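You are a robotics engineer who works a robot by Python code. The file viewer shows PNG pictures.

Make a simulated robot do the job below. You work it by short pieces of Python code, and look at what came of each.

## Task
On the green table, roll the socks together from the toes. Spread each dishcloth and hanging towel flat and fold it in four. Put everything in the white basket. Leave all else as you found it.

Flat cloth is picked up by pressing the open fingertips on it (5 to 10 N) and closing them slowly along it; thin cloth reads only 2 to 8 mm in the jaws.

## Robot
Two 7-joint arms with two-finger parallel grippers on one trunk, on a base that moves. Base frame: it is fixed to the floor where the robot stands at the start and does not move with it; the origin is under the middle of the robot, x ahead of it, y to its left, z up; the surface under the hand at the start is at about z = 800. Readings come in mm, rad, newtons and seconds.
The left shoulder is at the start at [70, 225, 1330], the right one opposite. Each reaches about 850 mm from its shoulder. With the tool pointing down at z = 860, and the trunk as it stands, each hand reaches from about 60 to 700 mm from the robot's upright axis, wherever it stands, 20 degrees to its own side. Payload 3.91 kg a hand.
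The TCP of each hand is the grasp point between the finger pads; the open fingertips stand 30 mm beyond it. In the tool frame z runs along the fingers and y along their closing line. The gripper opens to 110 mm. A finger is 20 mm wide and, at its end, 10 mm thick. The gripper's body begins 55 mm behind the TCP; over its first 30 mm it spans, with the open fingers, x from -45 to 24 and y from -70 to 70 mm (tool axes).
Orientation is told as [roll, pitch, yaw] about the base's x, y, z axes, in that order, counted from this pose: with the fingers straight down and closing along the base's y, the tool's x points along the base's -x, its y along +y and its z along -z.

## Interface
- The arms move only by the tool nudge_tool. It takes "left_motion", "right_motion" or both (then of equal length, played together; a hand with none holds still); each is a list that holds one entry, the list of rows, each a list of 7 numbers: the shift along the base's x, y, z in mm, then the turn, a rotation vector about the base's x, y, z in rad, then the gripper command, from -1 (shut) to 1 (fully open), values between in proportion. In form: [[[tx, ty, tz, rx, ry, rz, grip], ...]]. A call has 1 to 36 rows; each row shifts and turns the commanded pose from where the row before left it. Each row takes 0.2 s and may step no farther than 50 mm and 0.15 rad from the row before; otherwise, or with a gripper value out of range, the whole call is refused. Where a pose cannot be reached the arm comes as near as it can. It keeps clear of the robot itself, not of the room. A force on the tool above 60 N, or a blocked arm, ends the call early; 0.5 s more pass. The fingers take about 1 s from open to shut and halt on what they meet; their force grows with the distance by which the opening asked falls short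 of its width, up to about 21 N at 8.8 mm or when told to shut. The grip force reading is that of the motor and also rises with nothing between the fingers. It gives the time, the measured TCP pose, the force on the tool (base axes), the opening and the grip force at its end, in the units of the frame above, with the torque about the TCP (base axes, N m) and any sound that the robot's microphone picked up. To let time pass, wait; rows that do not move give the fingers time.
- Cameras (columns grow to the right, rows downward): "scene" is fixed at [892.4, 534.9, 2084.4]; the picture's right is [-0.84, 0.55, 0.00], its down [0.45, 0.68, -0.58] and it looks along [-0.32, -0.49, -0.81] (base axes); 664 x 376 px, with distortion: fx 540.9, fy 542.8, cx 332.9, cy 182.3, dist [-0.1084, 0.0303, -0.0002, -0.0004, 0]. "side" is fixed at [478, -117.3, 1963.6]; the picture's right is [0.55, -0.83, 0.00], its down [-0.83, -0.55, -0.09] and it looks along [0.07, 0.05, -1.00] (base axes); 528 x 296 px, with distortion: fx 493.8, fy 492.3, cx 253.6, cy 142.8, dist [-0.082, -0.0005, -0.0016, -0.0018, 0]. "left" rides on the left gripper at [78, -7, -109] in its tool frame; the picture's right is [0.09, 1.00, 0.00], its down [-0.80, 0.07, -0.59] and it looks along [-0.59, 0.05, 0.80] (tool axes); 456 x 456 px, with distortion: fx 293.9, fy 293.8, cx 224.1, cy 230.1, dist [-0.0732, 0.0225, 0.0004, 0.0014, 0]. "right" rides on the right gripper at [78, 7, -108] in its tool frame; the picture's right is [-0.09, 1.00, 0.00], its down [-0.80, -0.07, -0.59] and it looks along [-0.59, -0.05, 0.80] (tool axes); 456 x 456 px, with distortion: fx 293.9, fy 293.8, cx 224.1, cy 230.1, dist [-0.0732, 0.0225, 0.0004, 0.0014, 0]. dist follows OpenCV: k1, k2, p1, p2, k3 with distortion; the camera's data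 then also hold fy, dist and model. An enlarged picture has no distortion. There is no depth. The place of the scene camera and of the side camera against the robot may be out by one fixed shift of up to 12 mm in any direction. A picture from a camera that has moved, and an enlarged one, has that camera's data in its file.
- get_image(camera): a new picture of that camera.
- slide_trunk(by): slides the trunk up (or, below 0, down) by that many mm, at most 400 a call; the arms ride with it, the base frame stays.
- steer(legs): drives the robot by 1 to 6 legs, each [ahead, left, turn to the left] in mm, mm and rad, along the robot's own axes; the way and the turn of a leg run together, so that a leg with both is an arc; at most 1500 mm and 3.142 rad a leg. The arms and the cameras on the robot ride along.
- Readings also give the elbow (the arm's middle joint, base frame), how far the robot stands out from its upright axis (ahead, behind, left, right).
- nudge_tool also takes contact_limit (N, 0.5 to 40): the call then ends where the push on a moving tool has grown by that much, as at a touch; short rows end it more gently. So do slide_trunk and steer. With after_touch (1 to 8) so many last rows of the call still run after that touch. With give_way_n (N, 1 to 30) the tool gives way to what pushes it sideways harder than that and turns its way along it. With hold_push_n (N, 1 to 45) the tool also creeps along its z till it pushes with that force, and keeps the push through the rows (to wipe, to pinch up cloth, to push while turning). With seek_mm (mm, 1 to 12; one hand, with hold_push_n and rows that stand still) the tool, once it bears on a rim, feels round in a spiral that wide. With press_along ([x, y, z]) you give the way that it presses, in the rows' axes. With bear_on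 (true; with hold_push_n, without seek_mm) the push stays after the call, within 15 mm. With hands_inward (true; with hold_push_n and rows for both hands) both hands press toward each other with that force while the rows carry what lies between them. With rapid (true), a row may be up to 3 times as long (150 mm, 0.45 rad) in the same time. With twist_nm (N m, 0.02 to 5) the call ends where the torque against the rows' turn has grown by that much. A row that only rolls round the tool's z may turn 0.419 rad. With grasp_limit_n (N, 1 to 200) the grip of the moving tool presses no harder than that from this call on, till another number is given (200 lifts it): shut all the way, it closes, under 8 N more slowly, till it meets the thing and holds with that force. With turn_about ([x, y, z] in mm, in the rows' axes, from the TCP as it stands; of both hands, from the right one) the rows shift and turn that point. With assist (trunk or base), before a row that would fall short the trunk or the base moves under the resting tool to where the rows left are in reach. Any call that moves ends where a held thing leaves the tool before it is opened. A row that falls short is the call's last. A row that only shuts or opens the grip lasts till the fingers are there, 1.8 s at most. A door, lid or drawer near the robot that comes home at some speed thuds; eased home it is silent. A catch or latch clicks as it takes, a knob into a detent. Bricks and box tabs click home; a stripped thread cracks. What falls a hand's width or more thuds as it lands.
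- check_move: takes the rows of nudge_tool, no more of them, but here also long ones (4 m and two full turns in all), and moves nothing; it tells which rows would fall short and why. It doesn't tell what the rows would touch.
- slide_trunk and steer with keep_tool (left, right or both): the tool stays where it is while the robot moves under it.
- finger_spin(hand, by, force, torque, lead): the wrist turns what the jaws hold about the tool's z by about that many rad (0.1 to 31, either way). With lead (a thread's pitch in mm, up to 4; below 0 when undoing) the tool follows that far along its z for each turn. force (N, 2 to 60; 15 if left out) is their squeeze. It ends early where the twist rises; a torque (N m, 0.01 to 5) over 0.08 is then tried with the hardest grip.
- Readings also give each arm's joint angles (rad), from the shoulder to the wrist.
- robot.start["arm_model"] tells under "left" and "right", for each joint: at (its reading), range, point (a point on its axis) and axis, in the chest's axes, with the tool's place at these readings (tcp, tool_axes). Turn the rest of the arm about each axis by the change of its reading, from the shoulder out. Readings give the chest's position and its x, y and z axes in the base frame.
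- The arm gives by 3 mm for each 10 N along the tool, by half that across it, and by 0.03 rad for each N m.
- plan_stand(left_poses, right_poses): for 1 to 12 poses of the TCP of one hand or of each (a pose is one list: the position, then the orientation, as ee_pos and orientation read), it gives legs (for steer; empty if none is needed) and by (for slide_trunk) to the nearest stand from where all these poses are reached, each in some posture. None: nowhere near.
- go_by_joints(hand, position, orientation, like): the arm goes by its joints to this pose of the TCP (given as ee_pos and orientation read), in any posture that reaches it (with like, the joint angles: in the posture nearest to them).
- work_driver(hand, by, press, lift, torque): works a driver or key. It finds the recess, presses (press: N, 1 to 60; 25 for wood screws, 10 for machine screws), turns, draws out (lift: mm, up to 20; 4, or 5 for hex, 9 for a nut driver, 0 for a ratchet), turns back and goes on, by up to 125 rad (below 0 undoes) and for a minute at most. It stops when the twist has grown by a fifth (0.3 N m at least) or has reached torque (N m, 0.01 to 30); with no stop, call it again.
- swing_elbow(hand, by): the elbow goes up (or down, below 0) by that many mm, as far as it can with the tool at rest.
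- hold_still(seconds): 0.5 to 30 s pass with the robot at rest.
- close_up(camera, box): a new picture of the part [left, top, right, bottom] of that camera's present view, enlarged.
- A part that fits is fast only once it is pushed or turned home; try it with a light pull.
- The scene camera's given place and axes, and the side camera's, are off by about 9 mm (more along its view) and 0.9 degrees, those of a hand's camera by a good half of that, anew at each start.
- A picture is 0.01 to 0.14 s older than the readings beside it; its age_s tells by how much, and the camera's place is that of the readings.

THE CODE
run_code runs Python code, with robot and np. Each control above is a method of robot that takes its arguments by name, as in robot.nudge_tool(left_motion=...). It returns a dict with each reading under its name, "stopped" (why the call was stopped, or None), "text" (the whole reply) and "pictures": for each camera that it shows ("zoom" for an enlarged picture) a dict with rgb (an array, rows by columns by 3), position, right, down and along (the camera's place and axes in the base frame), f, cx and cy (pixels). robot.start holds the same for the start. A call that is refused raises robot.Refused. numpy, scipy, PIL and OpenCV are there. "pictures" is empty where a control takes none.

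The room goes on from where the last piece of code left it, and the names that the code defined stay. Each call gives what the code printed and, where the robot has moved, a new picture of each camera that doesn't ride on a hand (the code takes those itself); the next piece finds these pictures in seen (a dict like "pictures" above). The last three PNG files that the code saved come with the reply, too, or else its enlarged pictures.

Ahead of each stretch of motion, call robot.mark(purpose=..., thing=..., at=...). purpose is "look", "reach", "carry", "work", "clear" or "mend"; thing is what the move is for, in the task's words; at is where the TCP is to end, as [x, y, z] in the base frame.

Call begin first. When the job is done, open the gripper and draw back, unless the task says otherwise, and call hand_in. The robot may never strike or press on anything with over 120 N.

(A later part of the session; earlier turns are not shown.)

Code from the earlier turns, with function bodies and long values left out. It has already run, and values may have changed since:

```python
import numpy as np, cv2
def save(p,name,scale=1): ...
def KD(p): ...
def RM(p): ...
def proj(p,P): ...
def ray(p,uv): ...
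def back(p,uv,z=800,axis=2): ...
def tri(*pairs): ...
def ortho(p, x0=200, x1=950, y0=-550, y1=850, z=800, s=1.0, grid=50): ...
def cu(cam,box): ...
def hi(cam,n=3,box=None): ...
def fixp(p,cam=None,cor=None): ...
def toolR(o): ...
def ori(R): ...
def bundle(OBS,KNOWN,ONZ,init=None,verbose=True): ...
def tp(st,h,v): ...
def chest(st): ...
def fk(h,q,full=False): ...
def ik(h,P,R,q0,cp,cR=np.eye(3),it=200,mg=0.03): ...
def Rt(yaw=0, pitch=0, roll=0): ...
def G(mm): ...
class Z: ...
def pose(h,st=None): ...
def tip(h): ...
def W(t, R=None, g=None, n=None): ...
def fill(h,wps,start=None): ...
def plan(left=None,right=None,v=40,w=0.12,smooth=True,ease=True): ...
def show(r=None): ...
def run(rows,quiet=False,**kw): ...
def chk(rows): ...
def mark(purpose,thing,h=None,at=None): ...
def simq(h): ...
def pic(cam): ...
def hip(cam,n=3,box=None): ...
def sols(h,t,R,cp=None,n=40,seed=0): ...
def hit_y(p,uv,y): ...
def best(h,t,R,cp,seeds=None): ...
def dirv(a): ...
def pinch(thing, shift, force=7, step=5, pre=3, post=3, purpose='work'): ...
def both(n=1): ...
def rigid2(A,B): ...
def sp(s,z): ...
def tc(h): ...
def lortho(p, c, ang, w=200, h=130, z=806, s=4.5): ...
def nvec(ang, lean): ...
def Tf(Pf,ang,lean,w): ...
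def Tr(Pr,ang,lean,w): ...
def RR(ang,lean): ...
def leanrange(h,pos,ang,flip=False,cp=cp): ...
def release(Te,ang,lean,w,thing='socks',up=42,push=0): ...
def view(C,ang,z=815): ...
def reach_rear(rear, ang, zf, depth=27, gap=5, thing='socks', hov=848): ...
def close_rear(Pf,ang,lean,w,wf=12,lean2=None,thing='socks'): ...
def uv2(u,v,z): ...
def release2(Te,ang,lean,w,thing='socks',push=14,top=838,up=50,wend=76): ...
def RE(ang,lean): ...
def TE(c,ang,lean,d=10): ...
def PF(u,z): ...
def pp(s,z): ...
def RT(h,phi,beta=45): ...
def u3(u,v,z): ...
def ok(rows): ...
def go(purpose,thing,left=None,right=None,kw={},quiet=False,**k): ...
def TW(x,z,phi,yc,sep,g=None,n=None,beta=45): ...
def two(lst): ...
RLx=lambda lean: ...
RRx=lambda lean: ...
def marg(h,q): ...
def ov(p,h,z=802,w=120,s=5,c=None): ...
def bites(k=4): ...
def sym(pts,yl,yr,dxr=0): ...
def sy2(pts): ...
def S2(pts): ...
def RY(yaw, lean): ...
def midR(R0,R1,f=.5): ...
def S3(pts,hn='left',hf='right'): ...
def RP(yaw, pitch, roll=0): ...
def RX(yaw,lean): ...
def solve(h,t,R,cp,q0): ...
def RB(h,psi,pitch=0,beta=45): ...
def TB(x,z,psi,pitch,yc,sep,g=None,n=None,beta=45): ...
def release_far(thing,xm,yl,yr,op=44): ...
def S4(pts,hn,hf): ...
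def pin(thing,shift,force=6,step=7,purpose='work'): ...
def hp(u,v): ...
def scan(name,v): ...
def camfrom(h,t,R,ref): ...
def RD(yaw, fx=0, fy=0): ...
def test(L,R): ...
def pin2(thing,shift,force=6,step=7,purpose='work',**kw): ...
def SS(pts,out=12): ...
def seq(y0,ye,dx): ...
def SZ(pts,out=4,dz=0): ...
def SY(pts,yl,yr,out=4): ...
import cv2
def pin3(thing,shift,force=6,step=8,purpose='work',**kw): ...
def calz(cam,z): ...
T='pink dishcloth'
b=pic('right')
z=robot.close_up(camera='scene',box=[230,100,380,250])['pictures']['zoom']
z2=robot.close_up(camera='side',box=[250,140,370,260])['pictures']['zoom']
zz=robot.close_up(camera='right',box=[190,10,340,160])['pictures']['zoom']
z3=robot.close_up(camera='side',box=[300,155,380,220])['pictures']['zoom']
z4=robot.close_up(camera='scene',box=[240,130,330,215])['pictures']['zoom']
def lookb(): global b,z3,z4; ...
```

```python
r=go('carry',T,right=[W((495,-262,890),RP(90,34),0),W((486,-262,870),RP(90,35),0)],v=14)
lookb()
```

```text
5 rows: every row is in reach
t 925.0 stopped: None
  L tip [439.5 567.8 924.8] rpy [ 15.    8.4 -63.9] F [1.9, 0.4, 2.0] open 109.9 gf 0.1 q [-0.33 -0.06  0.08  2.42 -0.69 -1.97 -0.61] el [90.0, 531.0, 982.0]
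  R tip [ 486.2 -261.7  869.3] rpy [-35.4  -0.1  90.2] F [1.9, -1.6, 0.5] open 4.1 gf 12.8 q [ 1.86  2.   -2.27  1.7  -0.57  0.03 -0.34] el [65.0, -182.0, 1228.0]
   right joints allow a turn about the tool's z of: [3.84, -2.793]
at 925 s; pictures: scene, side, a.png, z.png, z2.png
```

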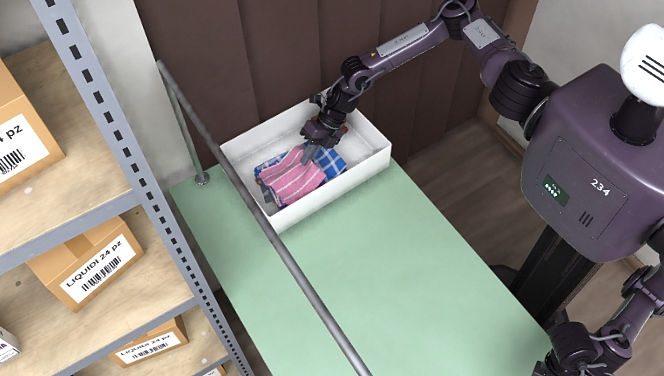

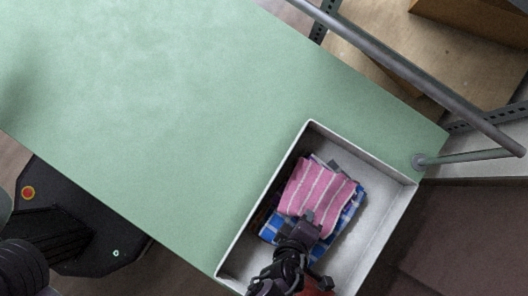

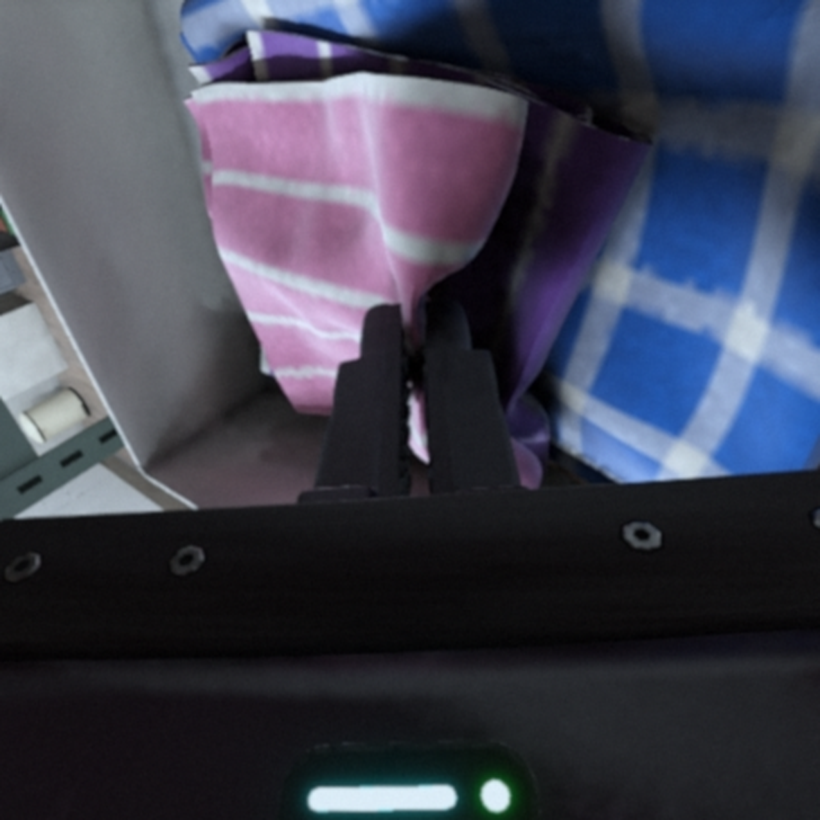

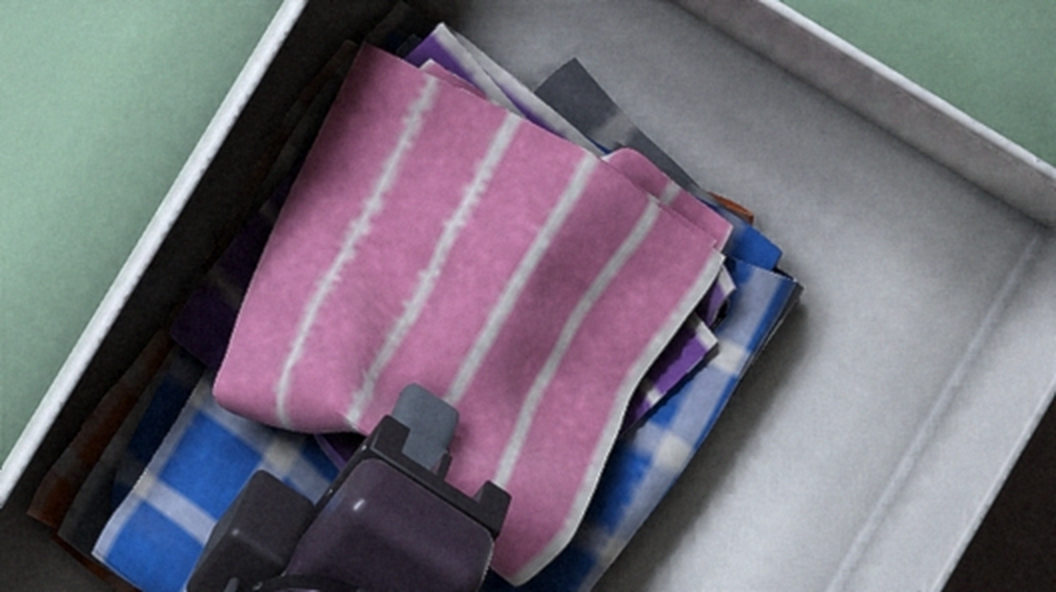

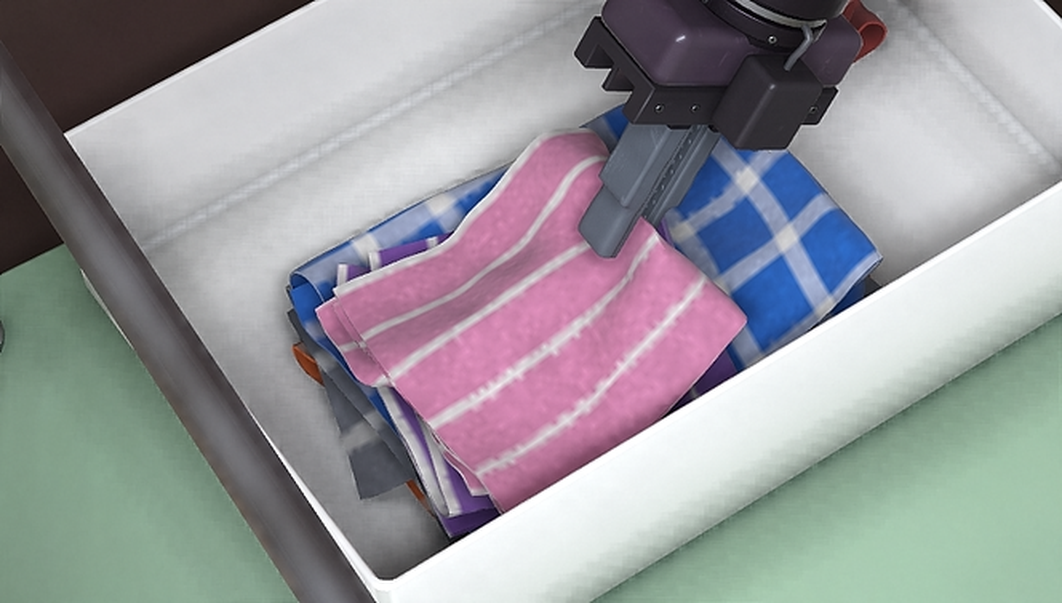

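```python
r=go('clear',T,right=[W((482,-262,873),RP(90,35),26,4),W((466,-262,882),RP(90,35),34,2),W((446,-262,902),RP(90,33),42,2),W((432,-258,945),RP(90,26),60,2)],v=24)
lookb()
```

```text
11 rows: every row is in reach
t 928.2 stopped: None
  L tip [439.6 567.8 924.7] rpy [ 15.    8.4 -63.9] F [2.3, 0.0, 1.9] open 109.9 gf 0.0 q [-0.32 -0.06  0.08  2.42 -0.69 -1.98 -0.61] el [91.0, 530.0, 980.0]
  R tip [ 433.4 -258.5  945.5] rpy [-26.    0.   89.7] F [2.2, -0.7, 1.3] open 60.2 gf 0.1 q [ 1.74  2.12 -1.84  1.86 -1.03 -0.   -0.27] el [31.0, -170.0, 1242.0]
   right joints allow a turn about the tool's z of: [3.316, -2.967]
at 928 s; pictures: scene, side, a.png, z.png, z2.png
```

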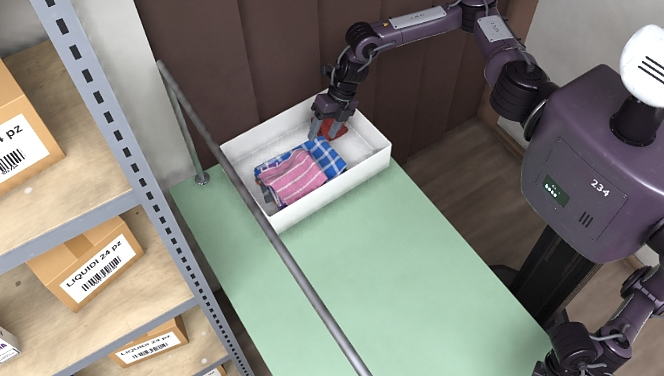

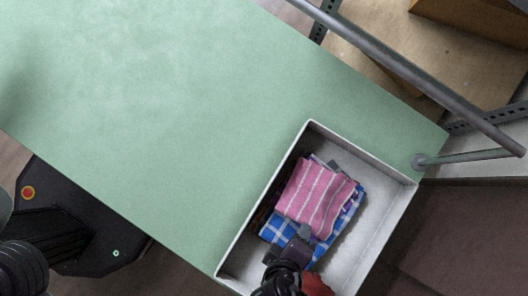

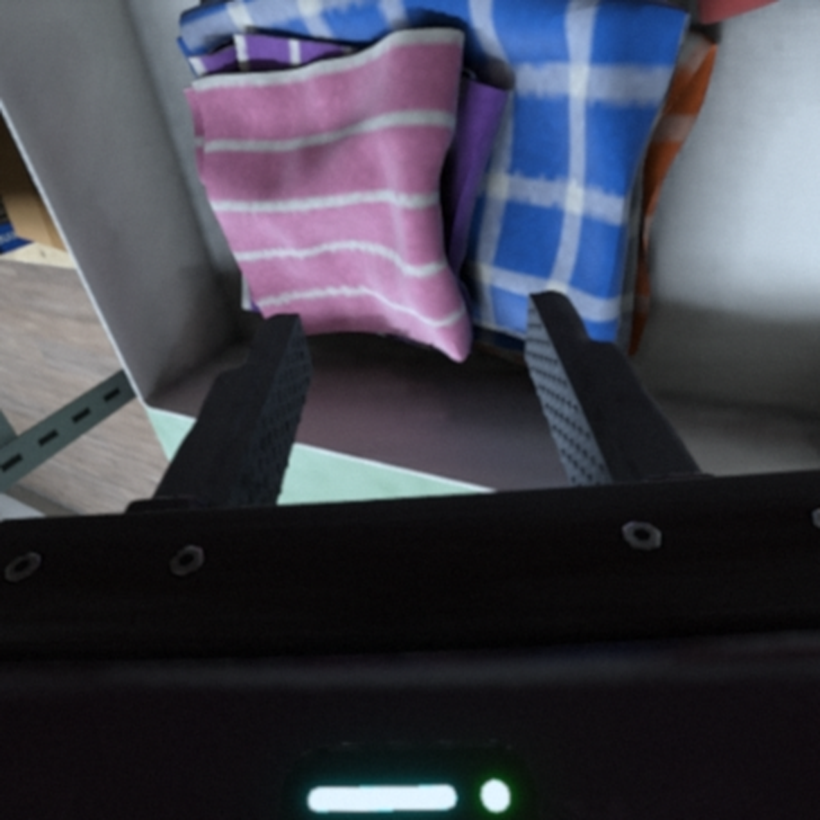

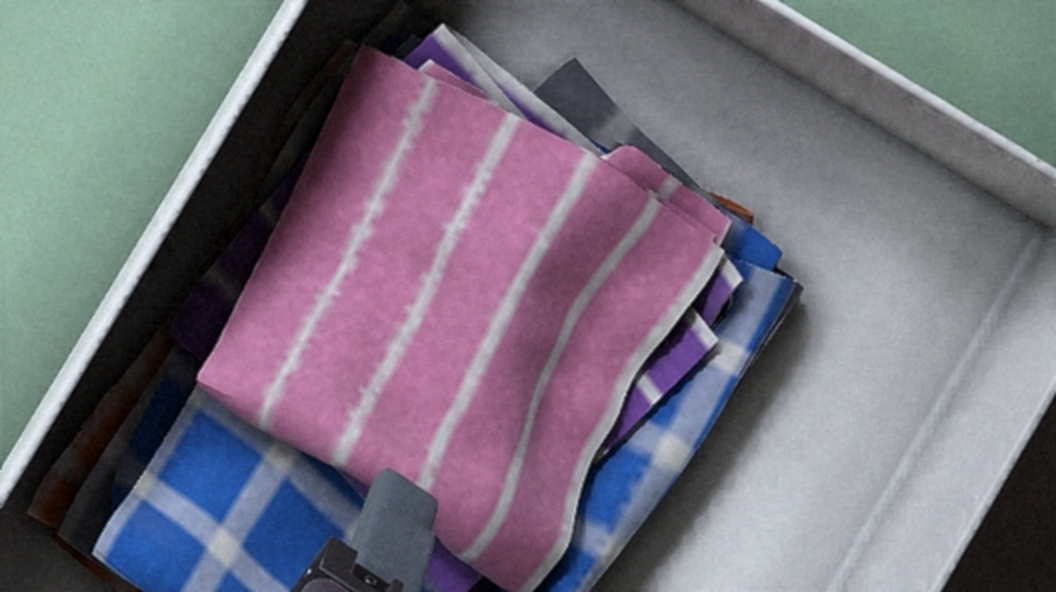

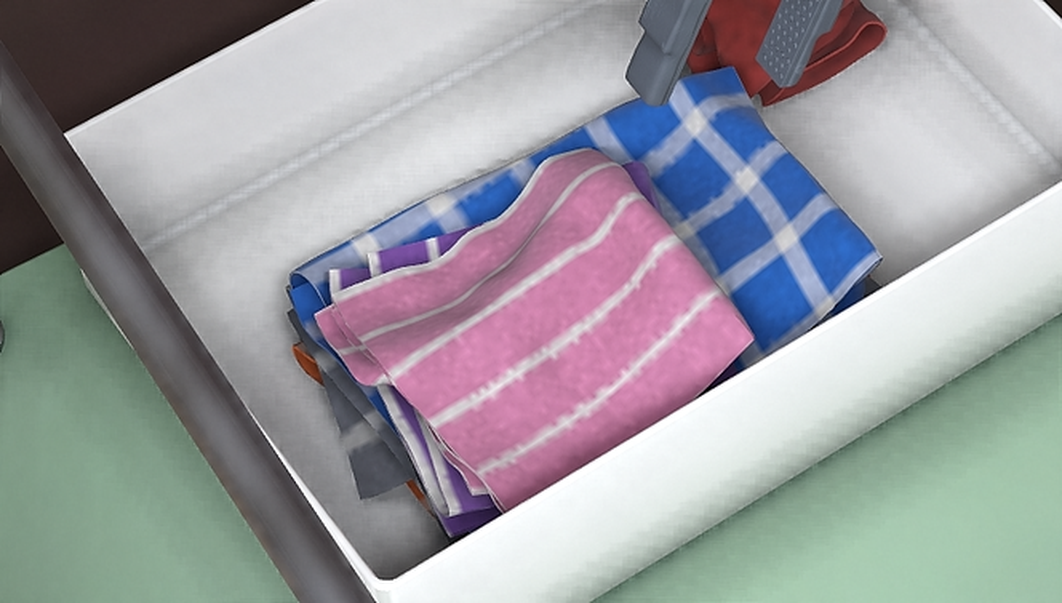

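```python
def T3(u1,u2): 
    return tri((b,(u1[0]/1.8,u1[1]/1.8)),(z4,(u2[0]/1.6,u2[1]/1.6)))
for n,u1,u2 in [('right spine',(462,30),(592,149)),('left spine',(462,361),(753,342)),('far right',(193,82),(335,294))]:
    print(n,T3(u1,u2))
zz=robot.close_up(camera='right',box=[90,0,300,210])['pictures']['zoom'];save(zz,'a.png',2)
print(tri((b,(462/1.8,361/1.8)),(z3,(197/2,380/2))),tri((b,(193/1.8,82/1.8)),(z3,(724/2,252/2))))
```

```text
right spine (array([ 435.5, -325.1,  892.5]), [2.9, 2.9])
left spine (array([ 437.1, -205. ,  883.3]), [10.6, 10.6])
far right (array([ 564.1, -323.3,  877. ]), [2.3, 2.3])
(array([ 462.4, -184.7,  843.4]), [0.1, 0.1]) (array([ 601.7, -317.7,  837.2]), [2.9, 2.9])
at 928 s; pictures: a.png
```

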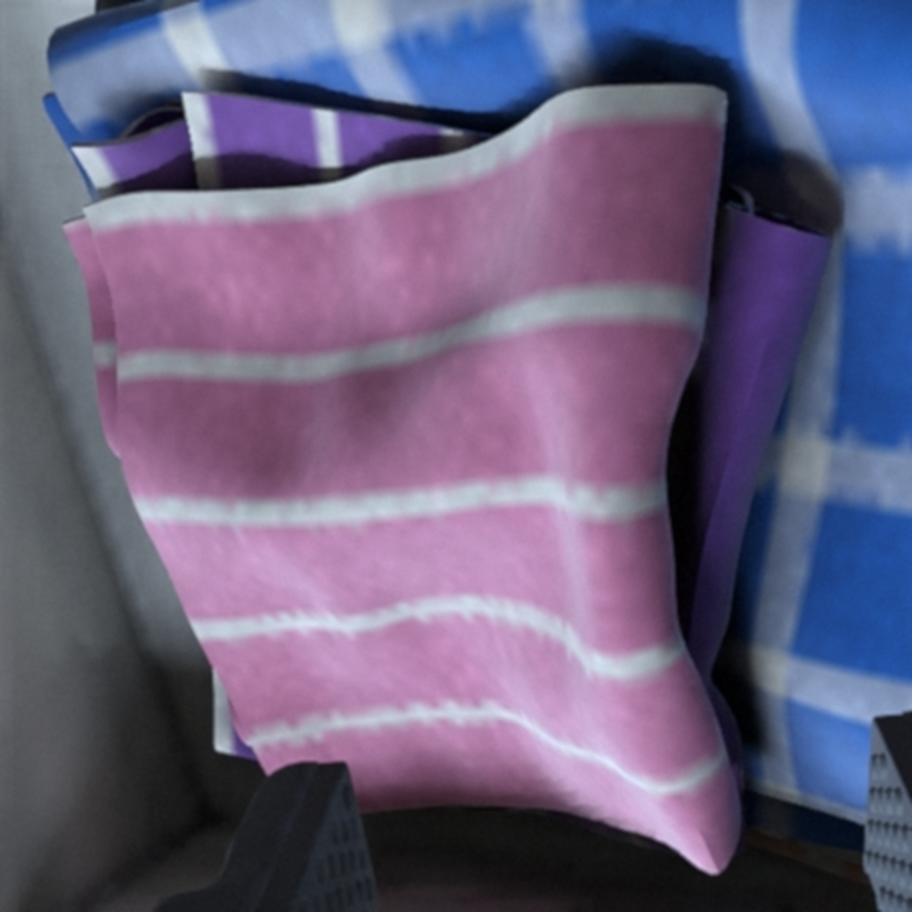

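```python
z3c=calz('side',z3);z4c=calz('scene',z4)
for n,u1,u2,u3 in [('right spine',(462,30),(592,149),None),('left spine',(462,361),(753,342),(197,380)),('far right',(193,82),(335,294),(724,252))]:
    print(n,tri((b,(u1[0]/1.8,u1[1]/1.8)),(z4c,(u2[0]/1.6,u2[1]/1.6))))
    if u3: print('   ',tri((b,(u1[0]/1.8,u1[1]/1.8)),(z3c,(u3[0]/2,u3[1]/2))),tri((z4c,(u2[0]/1.6,u2[1]/1.6)),(z3c,(u3[0]/2,u3[1]/2))))
```

```text
('cam', 'n', 'box') ('fixp', 'hi')
right spine (array([ 454.8, -326.4,  845.8]), [1.2, 1.2])
left spine (array([ 456.9, -191.7,  854.9]), [1.0, 1.0])
    (array([ 456.3, -192.6,  856.3]), [1.0, 1.0]) (array([ 455.3, -192.3,  852.9]), [0.0, 0.0])
far right (array([ 590.3, -320.1,  848.6]), [0.9, 0.9])
    (array([ 592.1, -320.8,  847.7]), [0.1, 0.1]) (array([ 591. , -319.9,  848.6]), [1.3, 1.3])
at 928 s; pictures: none, as the robot has not moved
```

```python
z3=calz('side',robot.close_up(camera='side',box=[270,150,380,250])['pictures']['zoom'])
z4=calz('scene',robot.close_up(camera='scene',box=[250,135,335,215])['pictures']['zoom'])
x0,x1,y0,y1=440,620,-345,-175
def gray(im): 
    g=cv2.cvtColor(np.ascontiguousarray(im[:,:,:3]),cv2.COLOR_RGB2GRAY).astype(np.float32);g=np.log(g+5);return g-cv2.GaussianBlur(g,(0,0),14)
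def raw(p,z,s=2):
    xs=np.arange(x1,x0,-1/s);ys=np.arange(y1,y0,-1/s);X,Y=np.meshgrid(xs,ys,indexing='ij')
    P=np.c_[X.ravel(),Y.ravel(),np.full(X.size,z)];uv=np.array(proj(p,P)).reshape(X.shape+(2,)).astype(np.float32)
    return cv2.remap(p['rgb'],uv[...,0],uv[...,1],cv2.INTER_LINEAR)
zs=np.arange(830,885,1.5);C=[]
for z_ in zs:
    A=gray(raw(z3,z_));B=gray(raw(z4,z_));D=gray(raw(b,z_))
    f=lambda u:cv2.GaussianBlur(u,(0,0),12)
    n=lambda A,B:f(A*B)/np.sqrt(f(A*A)*f(B*B)+1e-9)
    C.append(n(A,B)+n(A,D)+n(B,D))
C=np.array(C);H=zs[C.argmax(0)]
print('y   ',[y1-j/2 for j in range(20,340,30)])
for i in range(40,340,30): print(x1-i/2,H[i,20:340:30].round(0))
save(np.hstack([raw(z3,852,4),raw(z4,852,4),raw(b,852,4)]),'a.png',0.8)
```

```text
y    [-185.0, -200.0, -215.0, -230.0, -245.0, -260.0, -275.0, -290.0, -305.0, -320.0, -335.0]
600.0 [842. 844. 839. 840. 845. 856. 850. 845. 839. 864. 844.]
585.0 [842. 845. 840. 852. 854. 856. 856. 848. 845. 844. 844.]
570.0 [878. 848. 842. 848. 850. 858. 857. 845. 844. 842. 840.]
555.0 [832. 846. 838. 848. 848. 860. 858. 844. 839. 839. 836.]
540.0 [830. 846. 836. 848. 848. 860. 860. 844. 836. 836. 834.]
525.0 [830. 872. 836. 845. 845. 862. 860. 846. 839. 838. 836.]
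510.0 [852. 845. 839. 846. 848. 862. 862. 846. 839. 838. 860.]
495.0 [851. 845. 850. 852. 852. 862. 862. 858. 842. 838. 876.]
480.0 [846. 846. 858. 863. 868. 864. 864. 863. 862. 848. 880.]
465.0 [852. 852. 862. 862. 869. 869. 869. 868. 864. 848. 880.]
at 928 s; pictures: a.png
```

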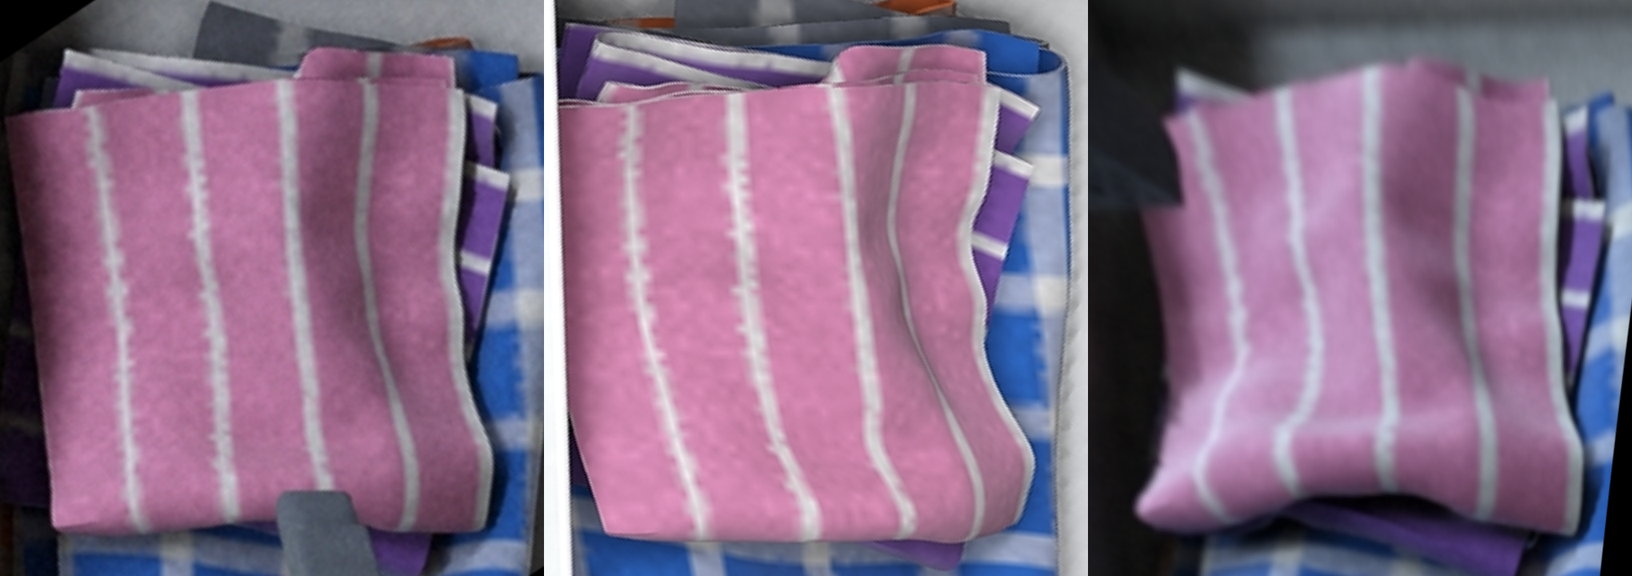

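```python
r=go('clear','white basket',right=[W((440,-225,985),RP(88,20),85),W((458,-110,1005),RP(84,12),110),W((460,0,1005),RP(80,8),110)],v=44)
z3=robot.close_up(camera='side',box=[200,105,440,296])['pictures']['zoom']
z4=robot.close_up(camera='scene',box=[205,75,405,245])['pictures']['zoom']
save(z3,'z.png',2.2);save(z4,'z2.png',1.9)
print(r['left_opening'],r['right_opening'])
```

```text
8 rows: every row is in reach
t 931.7 stopped: None
  L tip [439.3 567.5 925.2] rpy [ 15.1   8.5 -63.9] F [2.1, 1.3, 1.4] open 109.9 gf 0.0 q [-0.33 -0.05  0.07  2.43 -0.68 -1.98 -0.61] el [90.0, 533.0, 981.0]
  R tip [ 4.5940e+02 -1.0000e-01  1.0051e+03] rpy [-7.9 -1.2 80.6] F [1.6, -1.6, 0.0] open 109.9 gf 0.2 q [-0.24  1.9   0.22  2.36 -1.23  0.08  1.06] el [211.0, -186.0, 1363.0]
   right joints allow a turn about the tool's z of: [1.92, -4.189]
109.9 109.9
at 932 s; pictures: scene, side, z.png, z2.png
```

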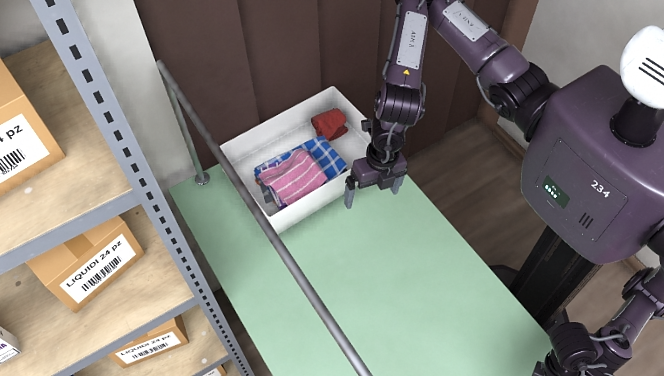

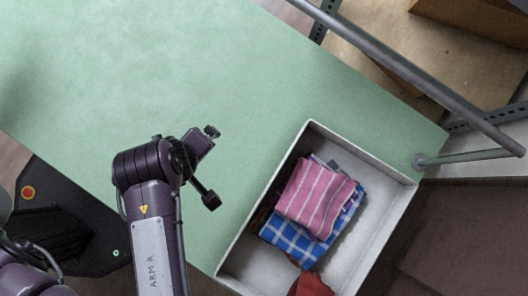

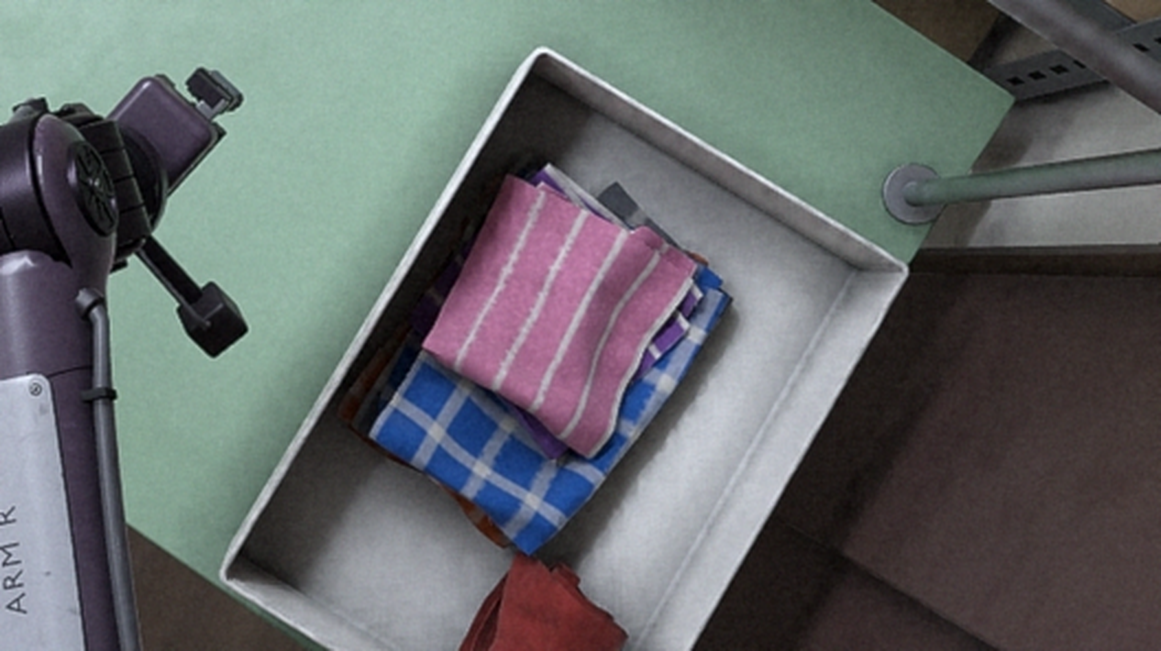

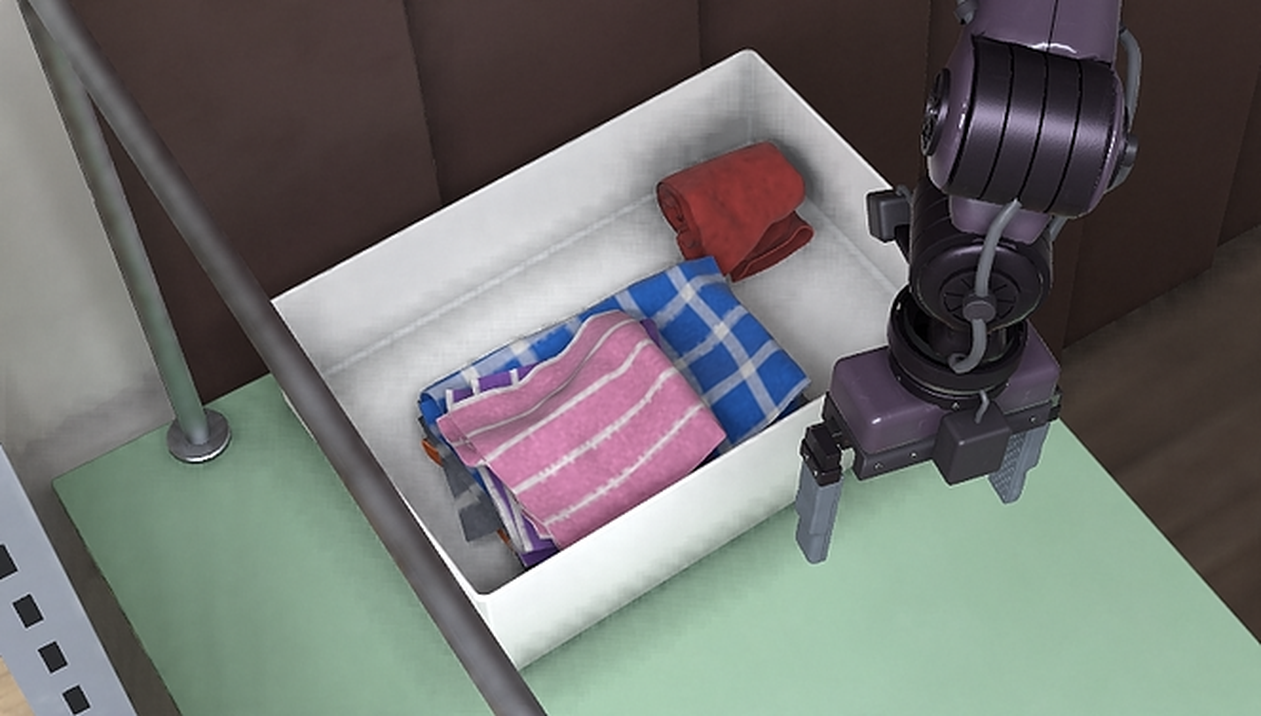

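```python
s0=robot.start['pictures']
A=np.hstack([s0['scene']['rgb'],seen['scene']['rgb']]);B=np.hstack([s0['side']['rgb'],seen['side']['rgb']])
B=cv2.resize(B,(A.shape[1],int(B.shape[0]*A.shape[1]/B.shape[1])))
save(np.vstack([A,B]),'a.png',1.25)
save(np.hstack([pic('left')['rgb'],pic('right')['rgb']]),'h.png',1.4)
```

```text
at 932 s; pictures: a.png, h.png
```

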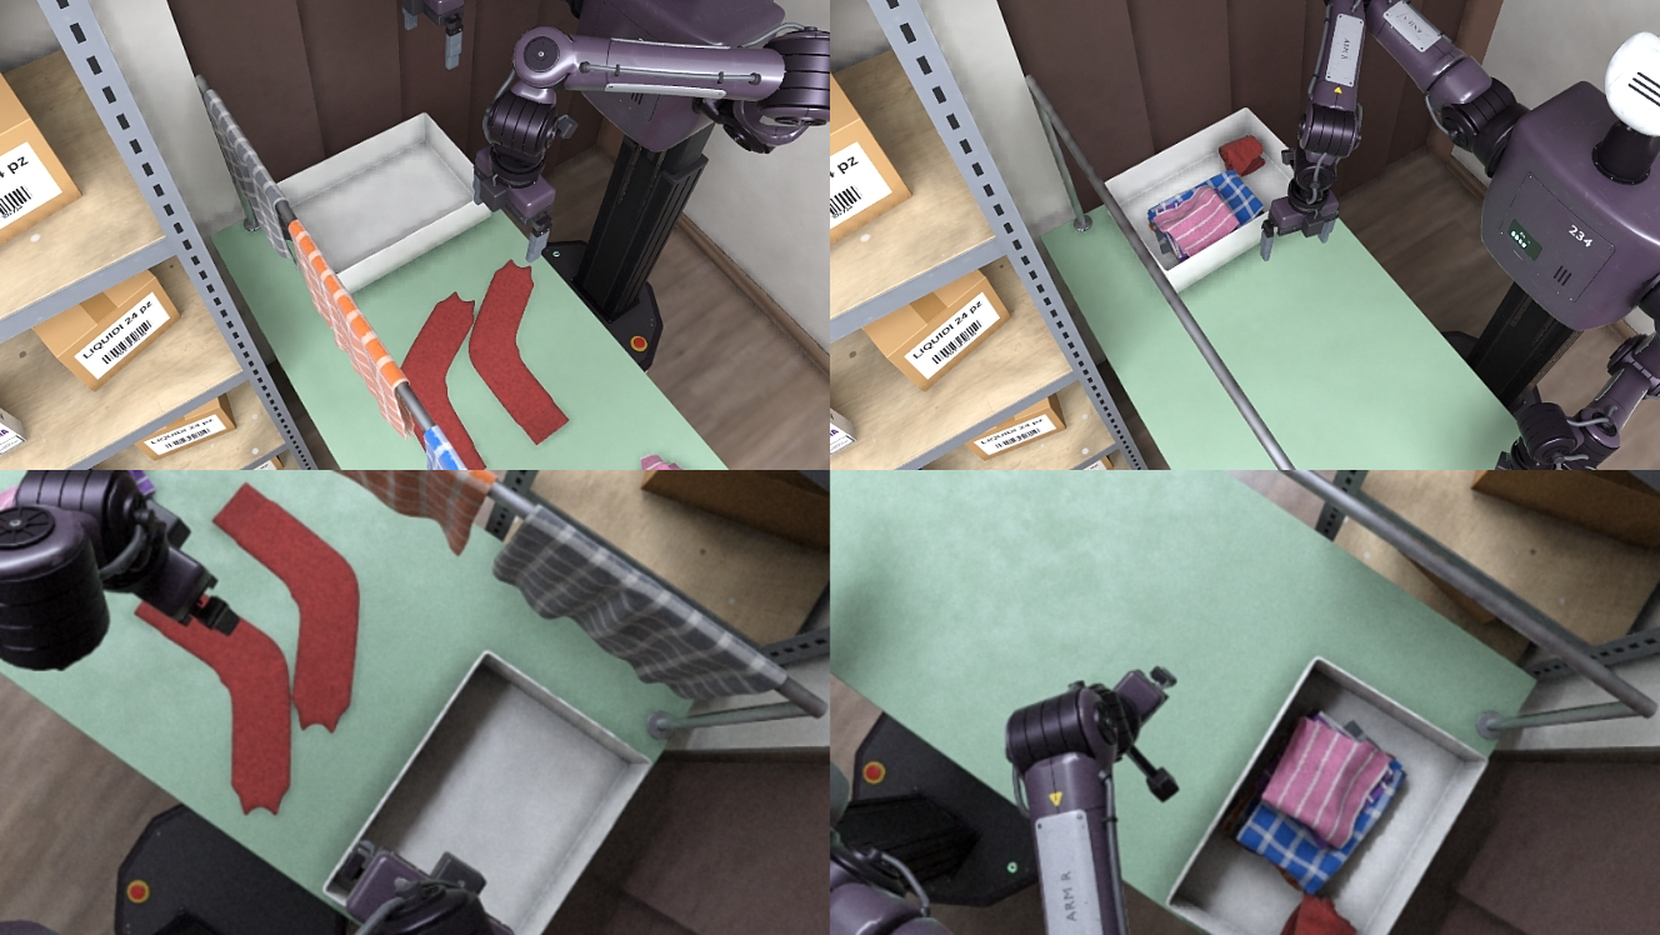

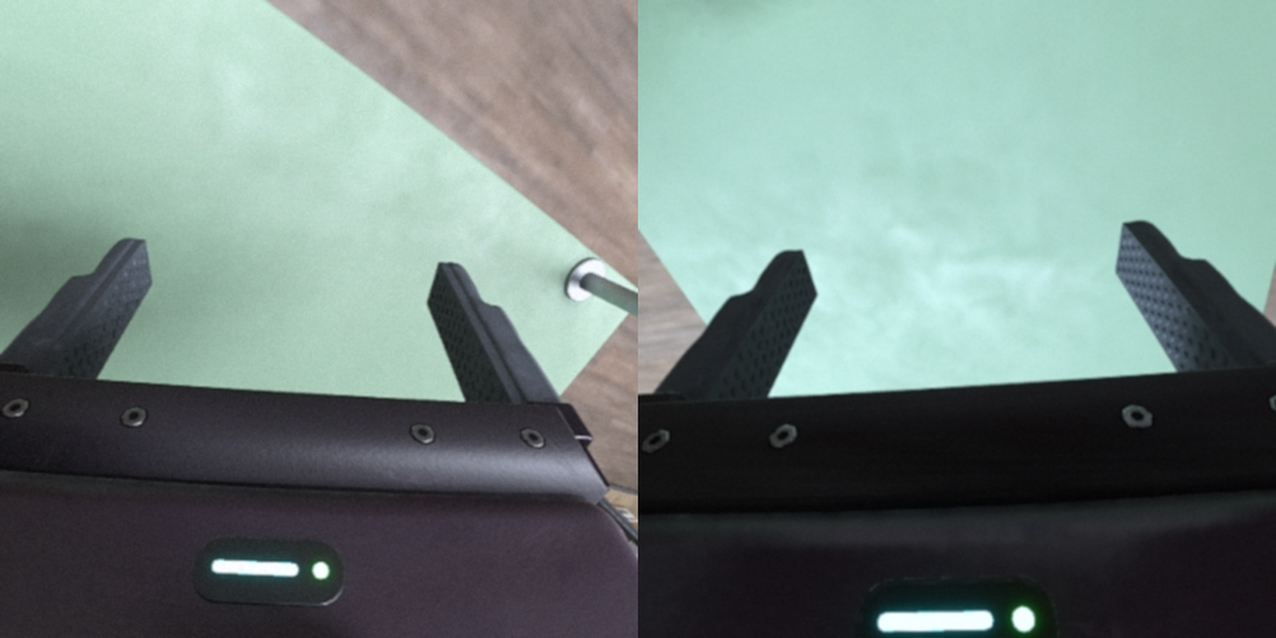

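Request:
hand_in()

```text
Handed in.
```

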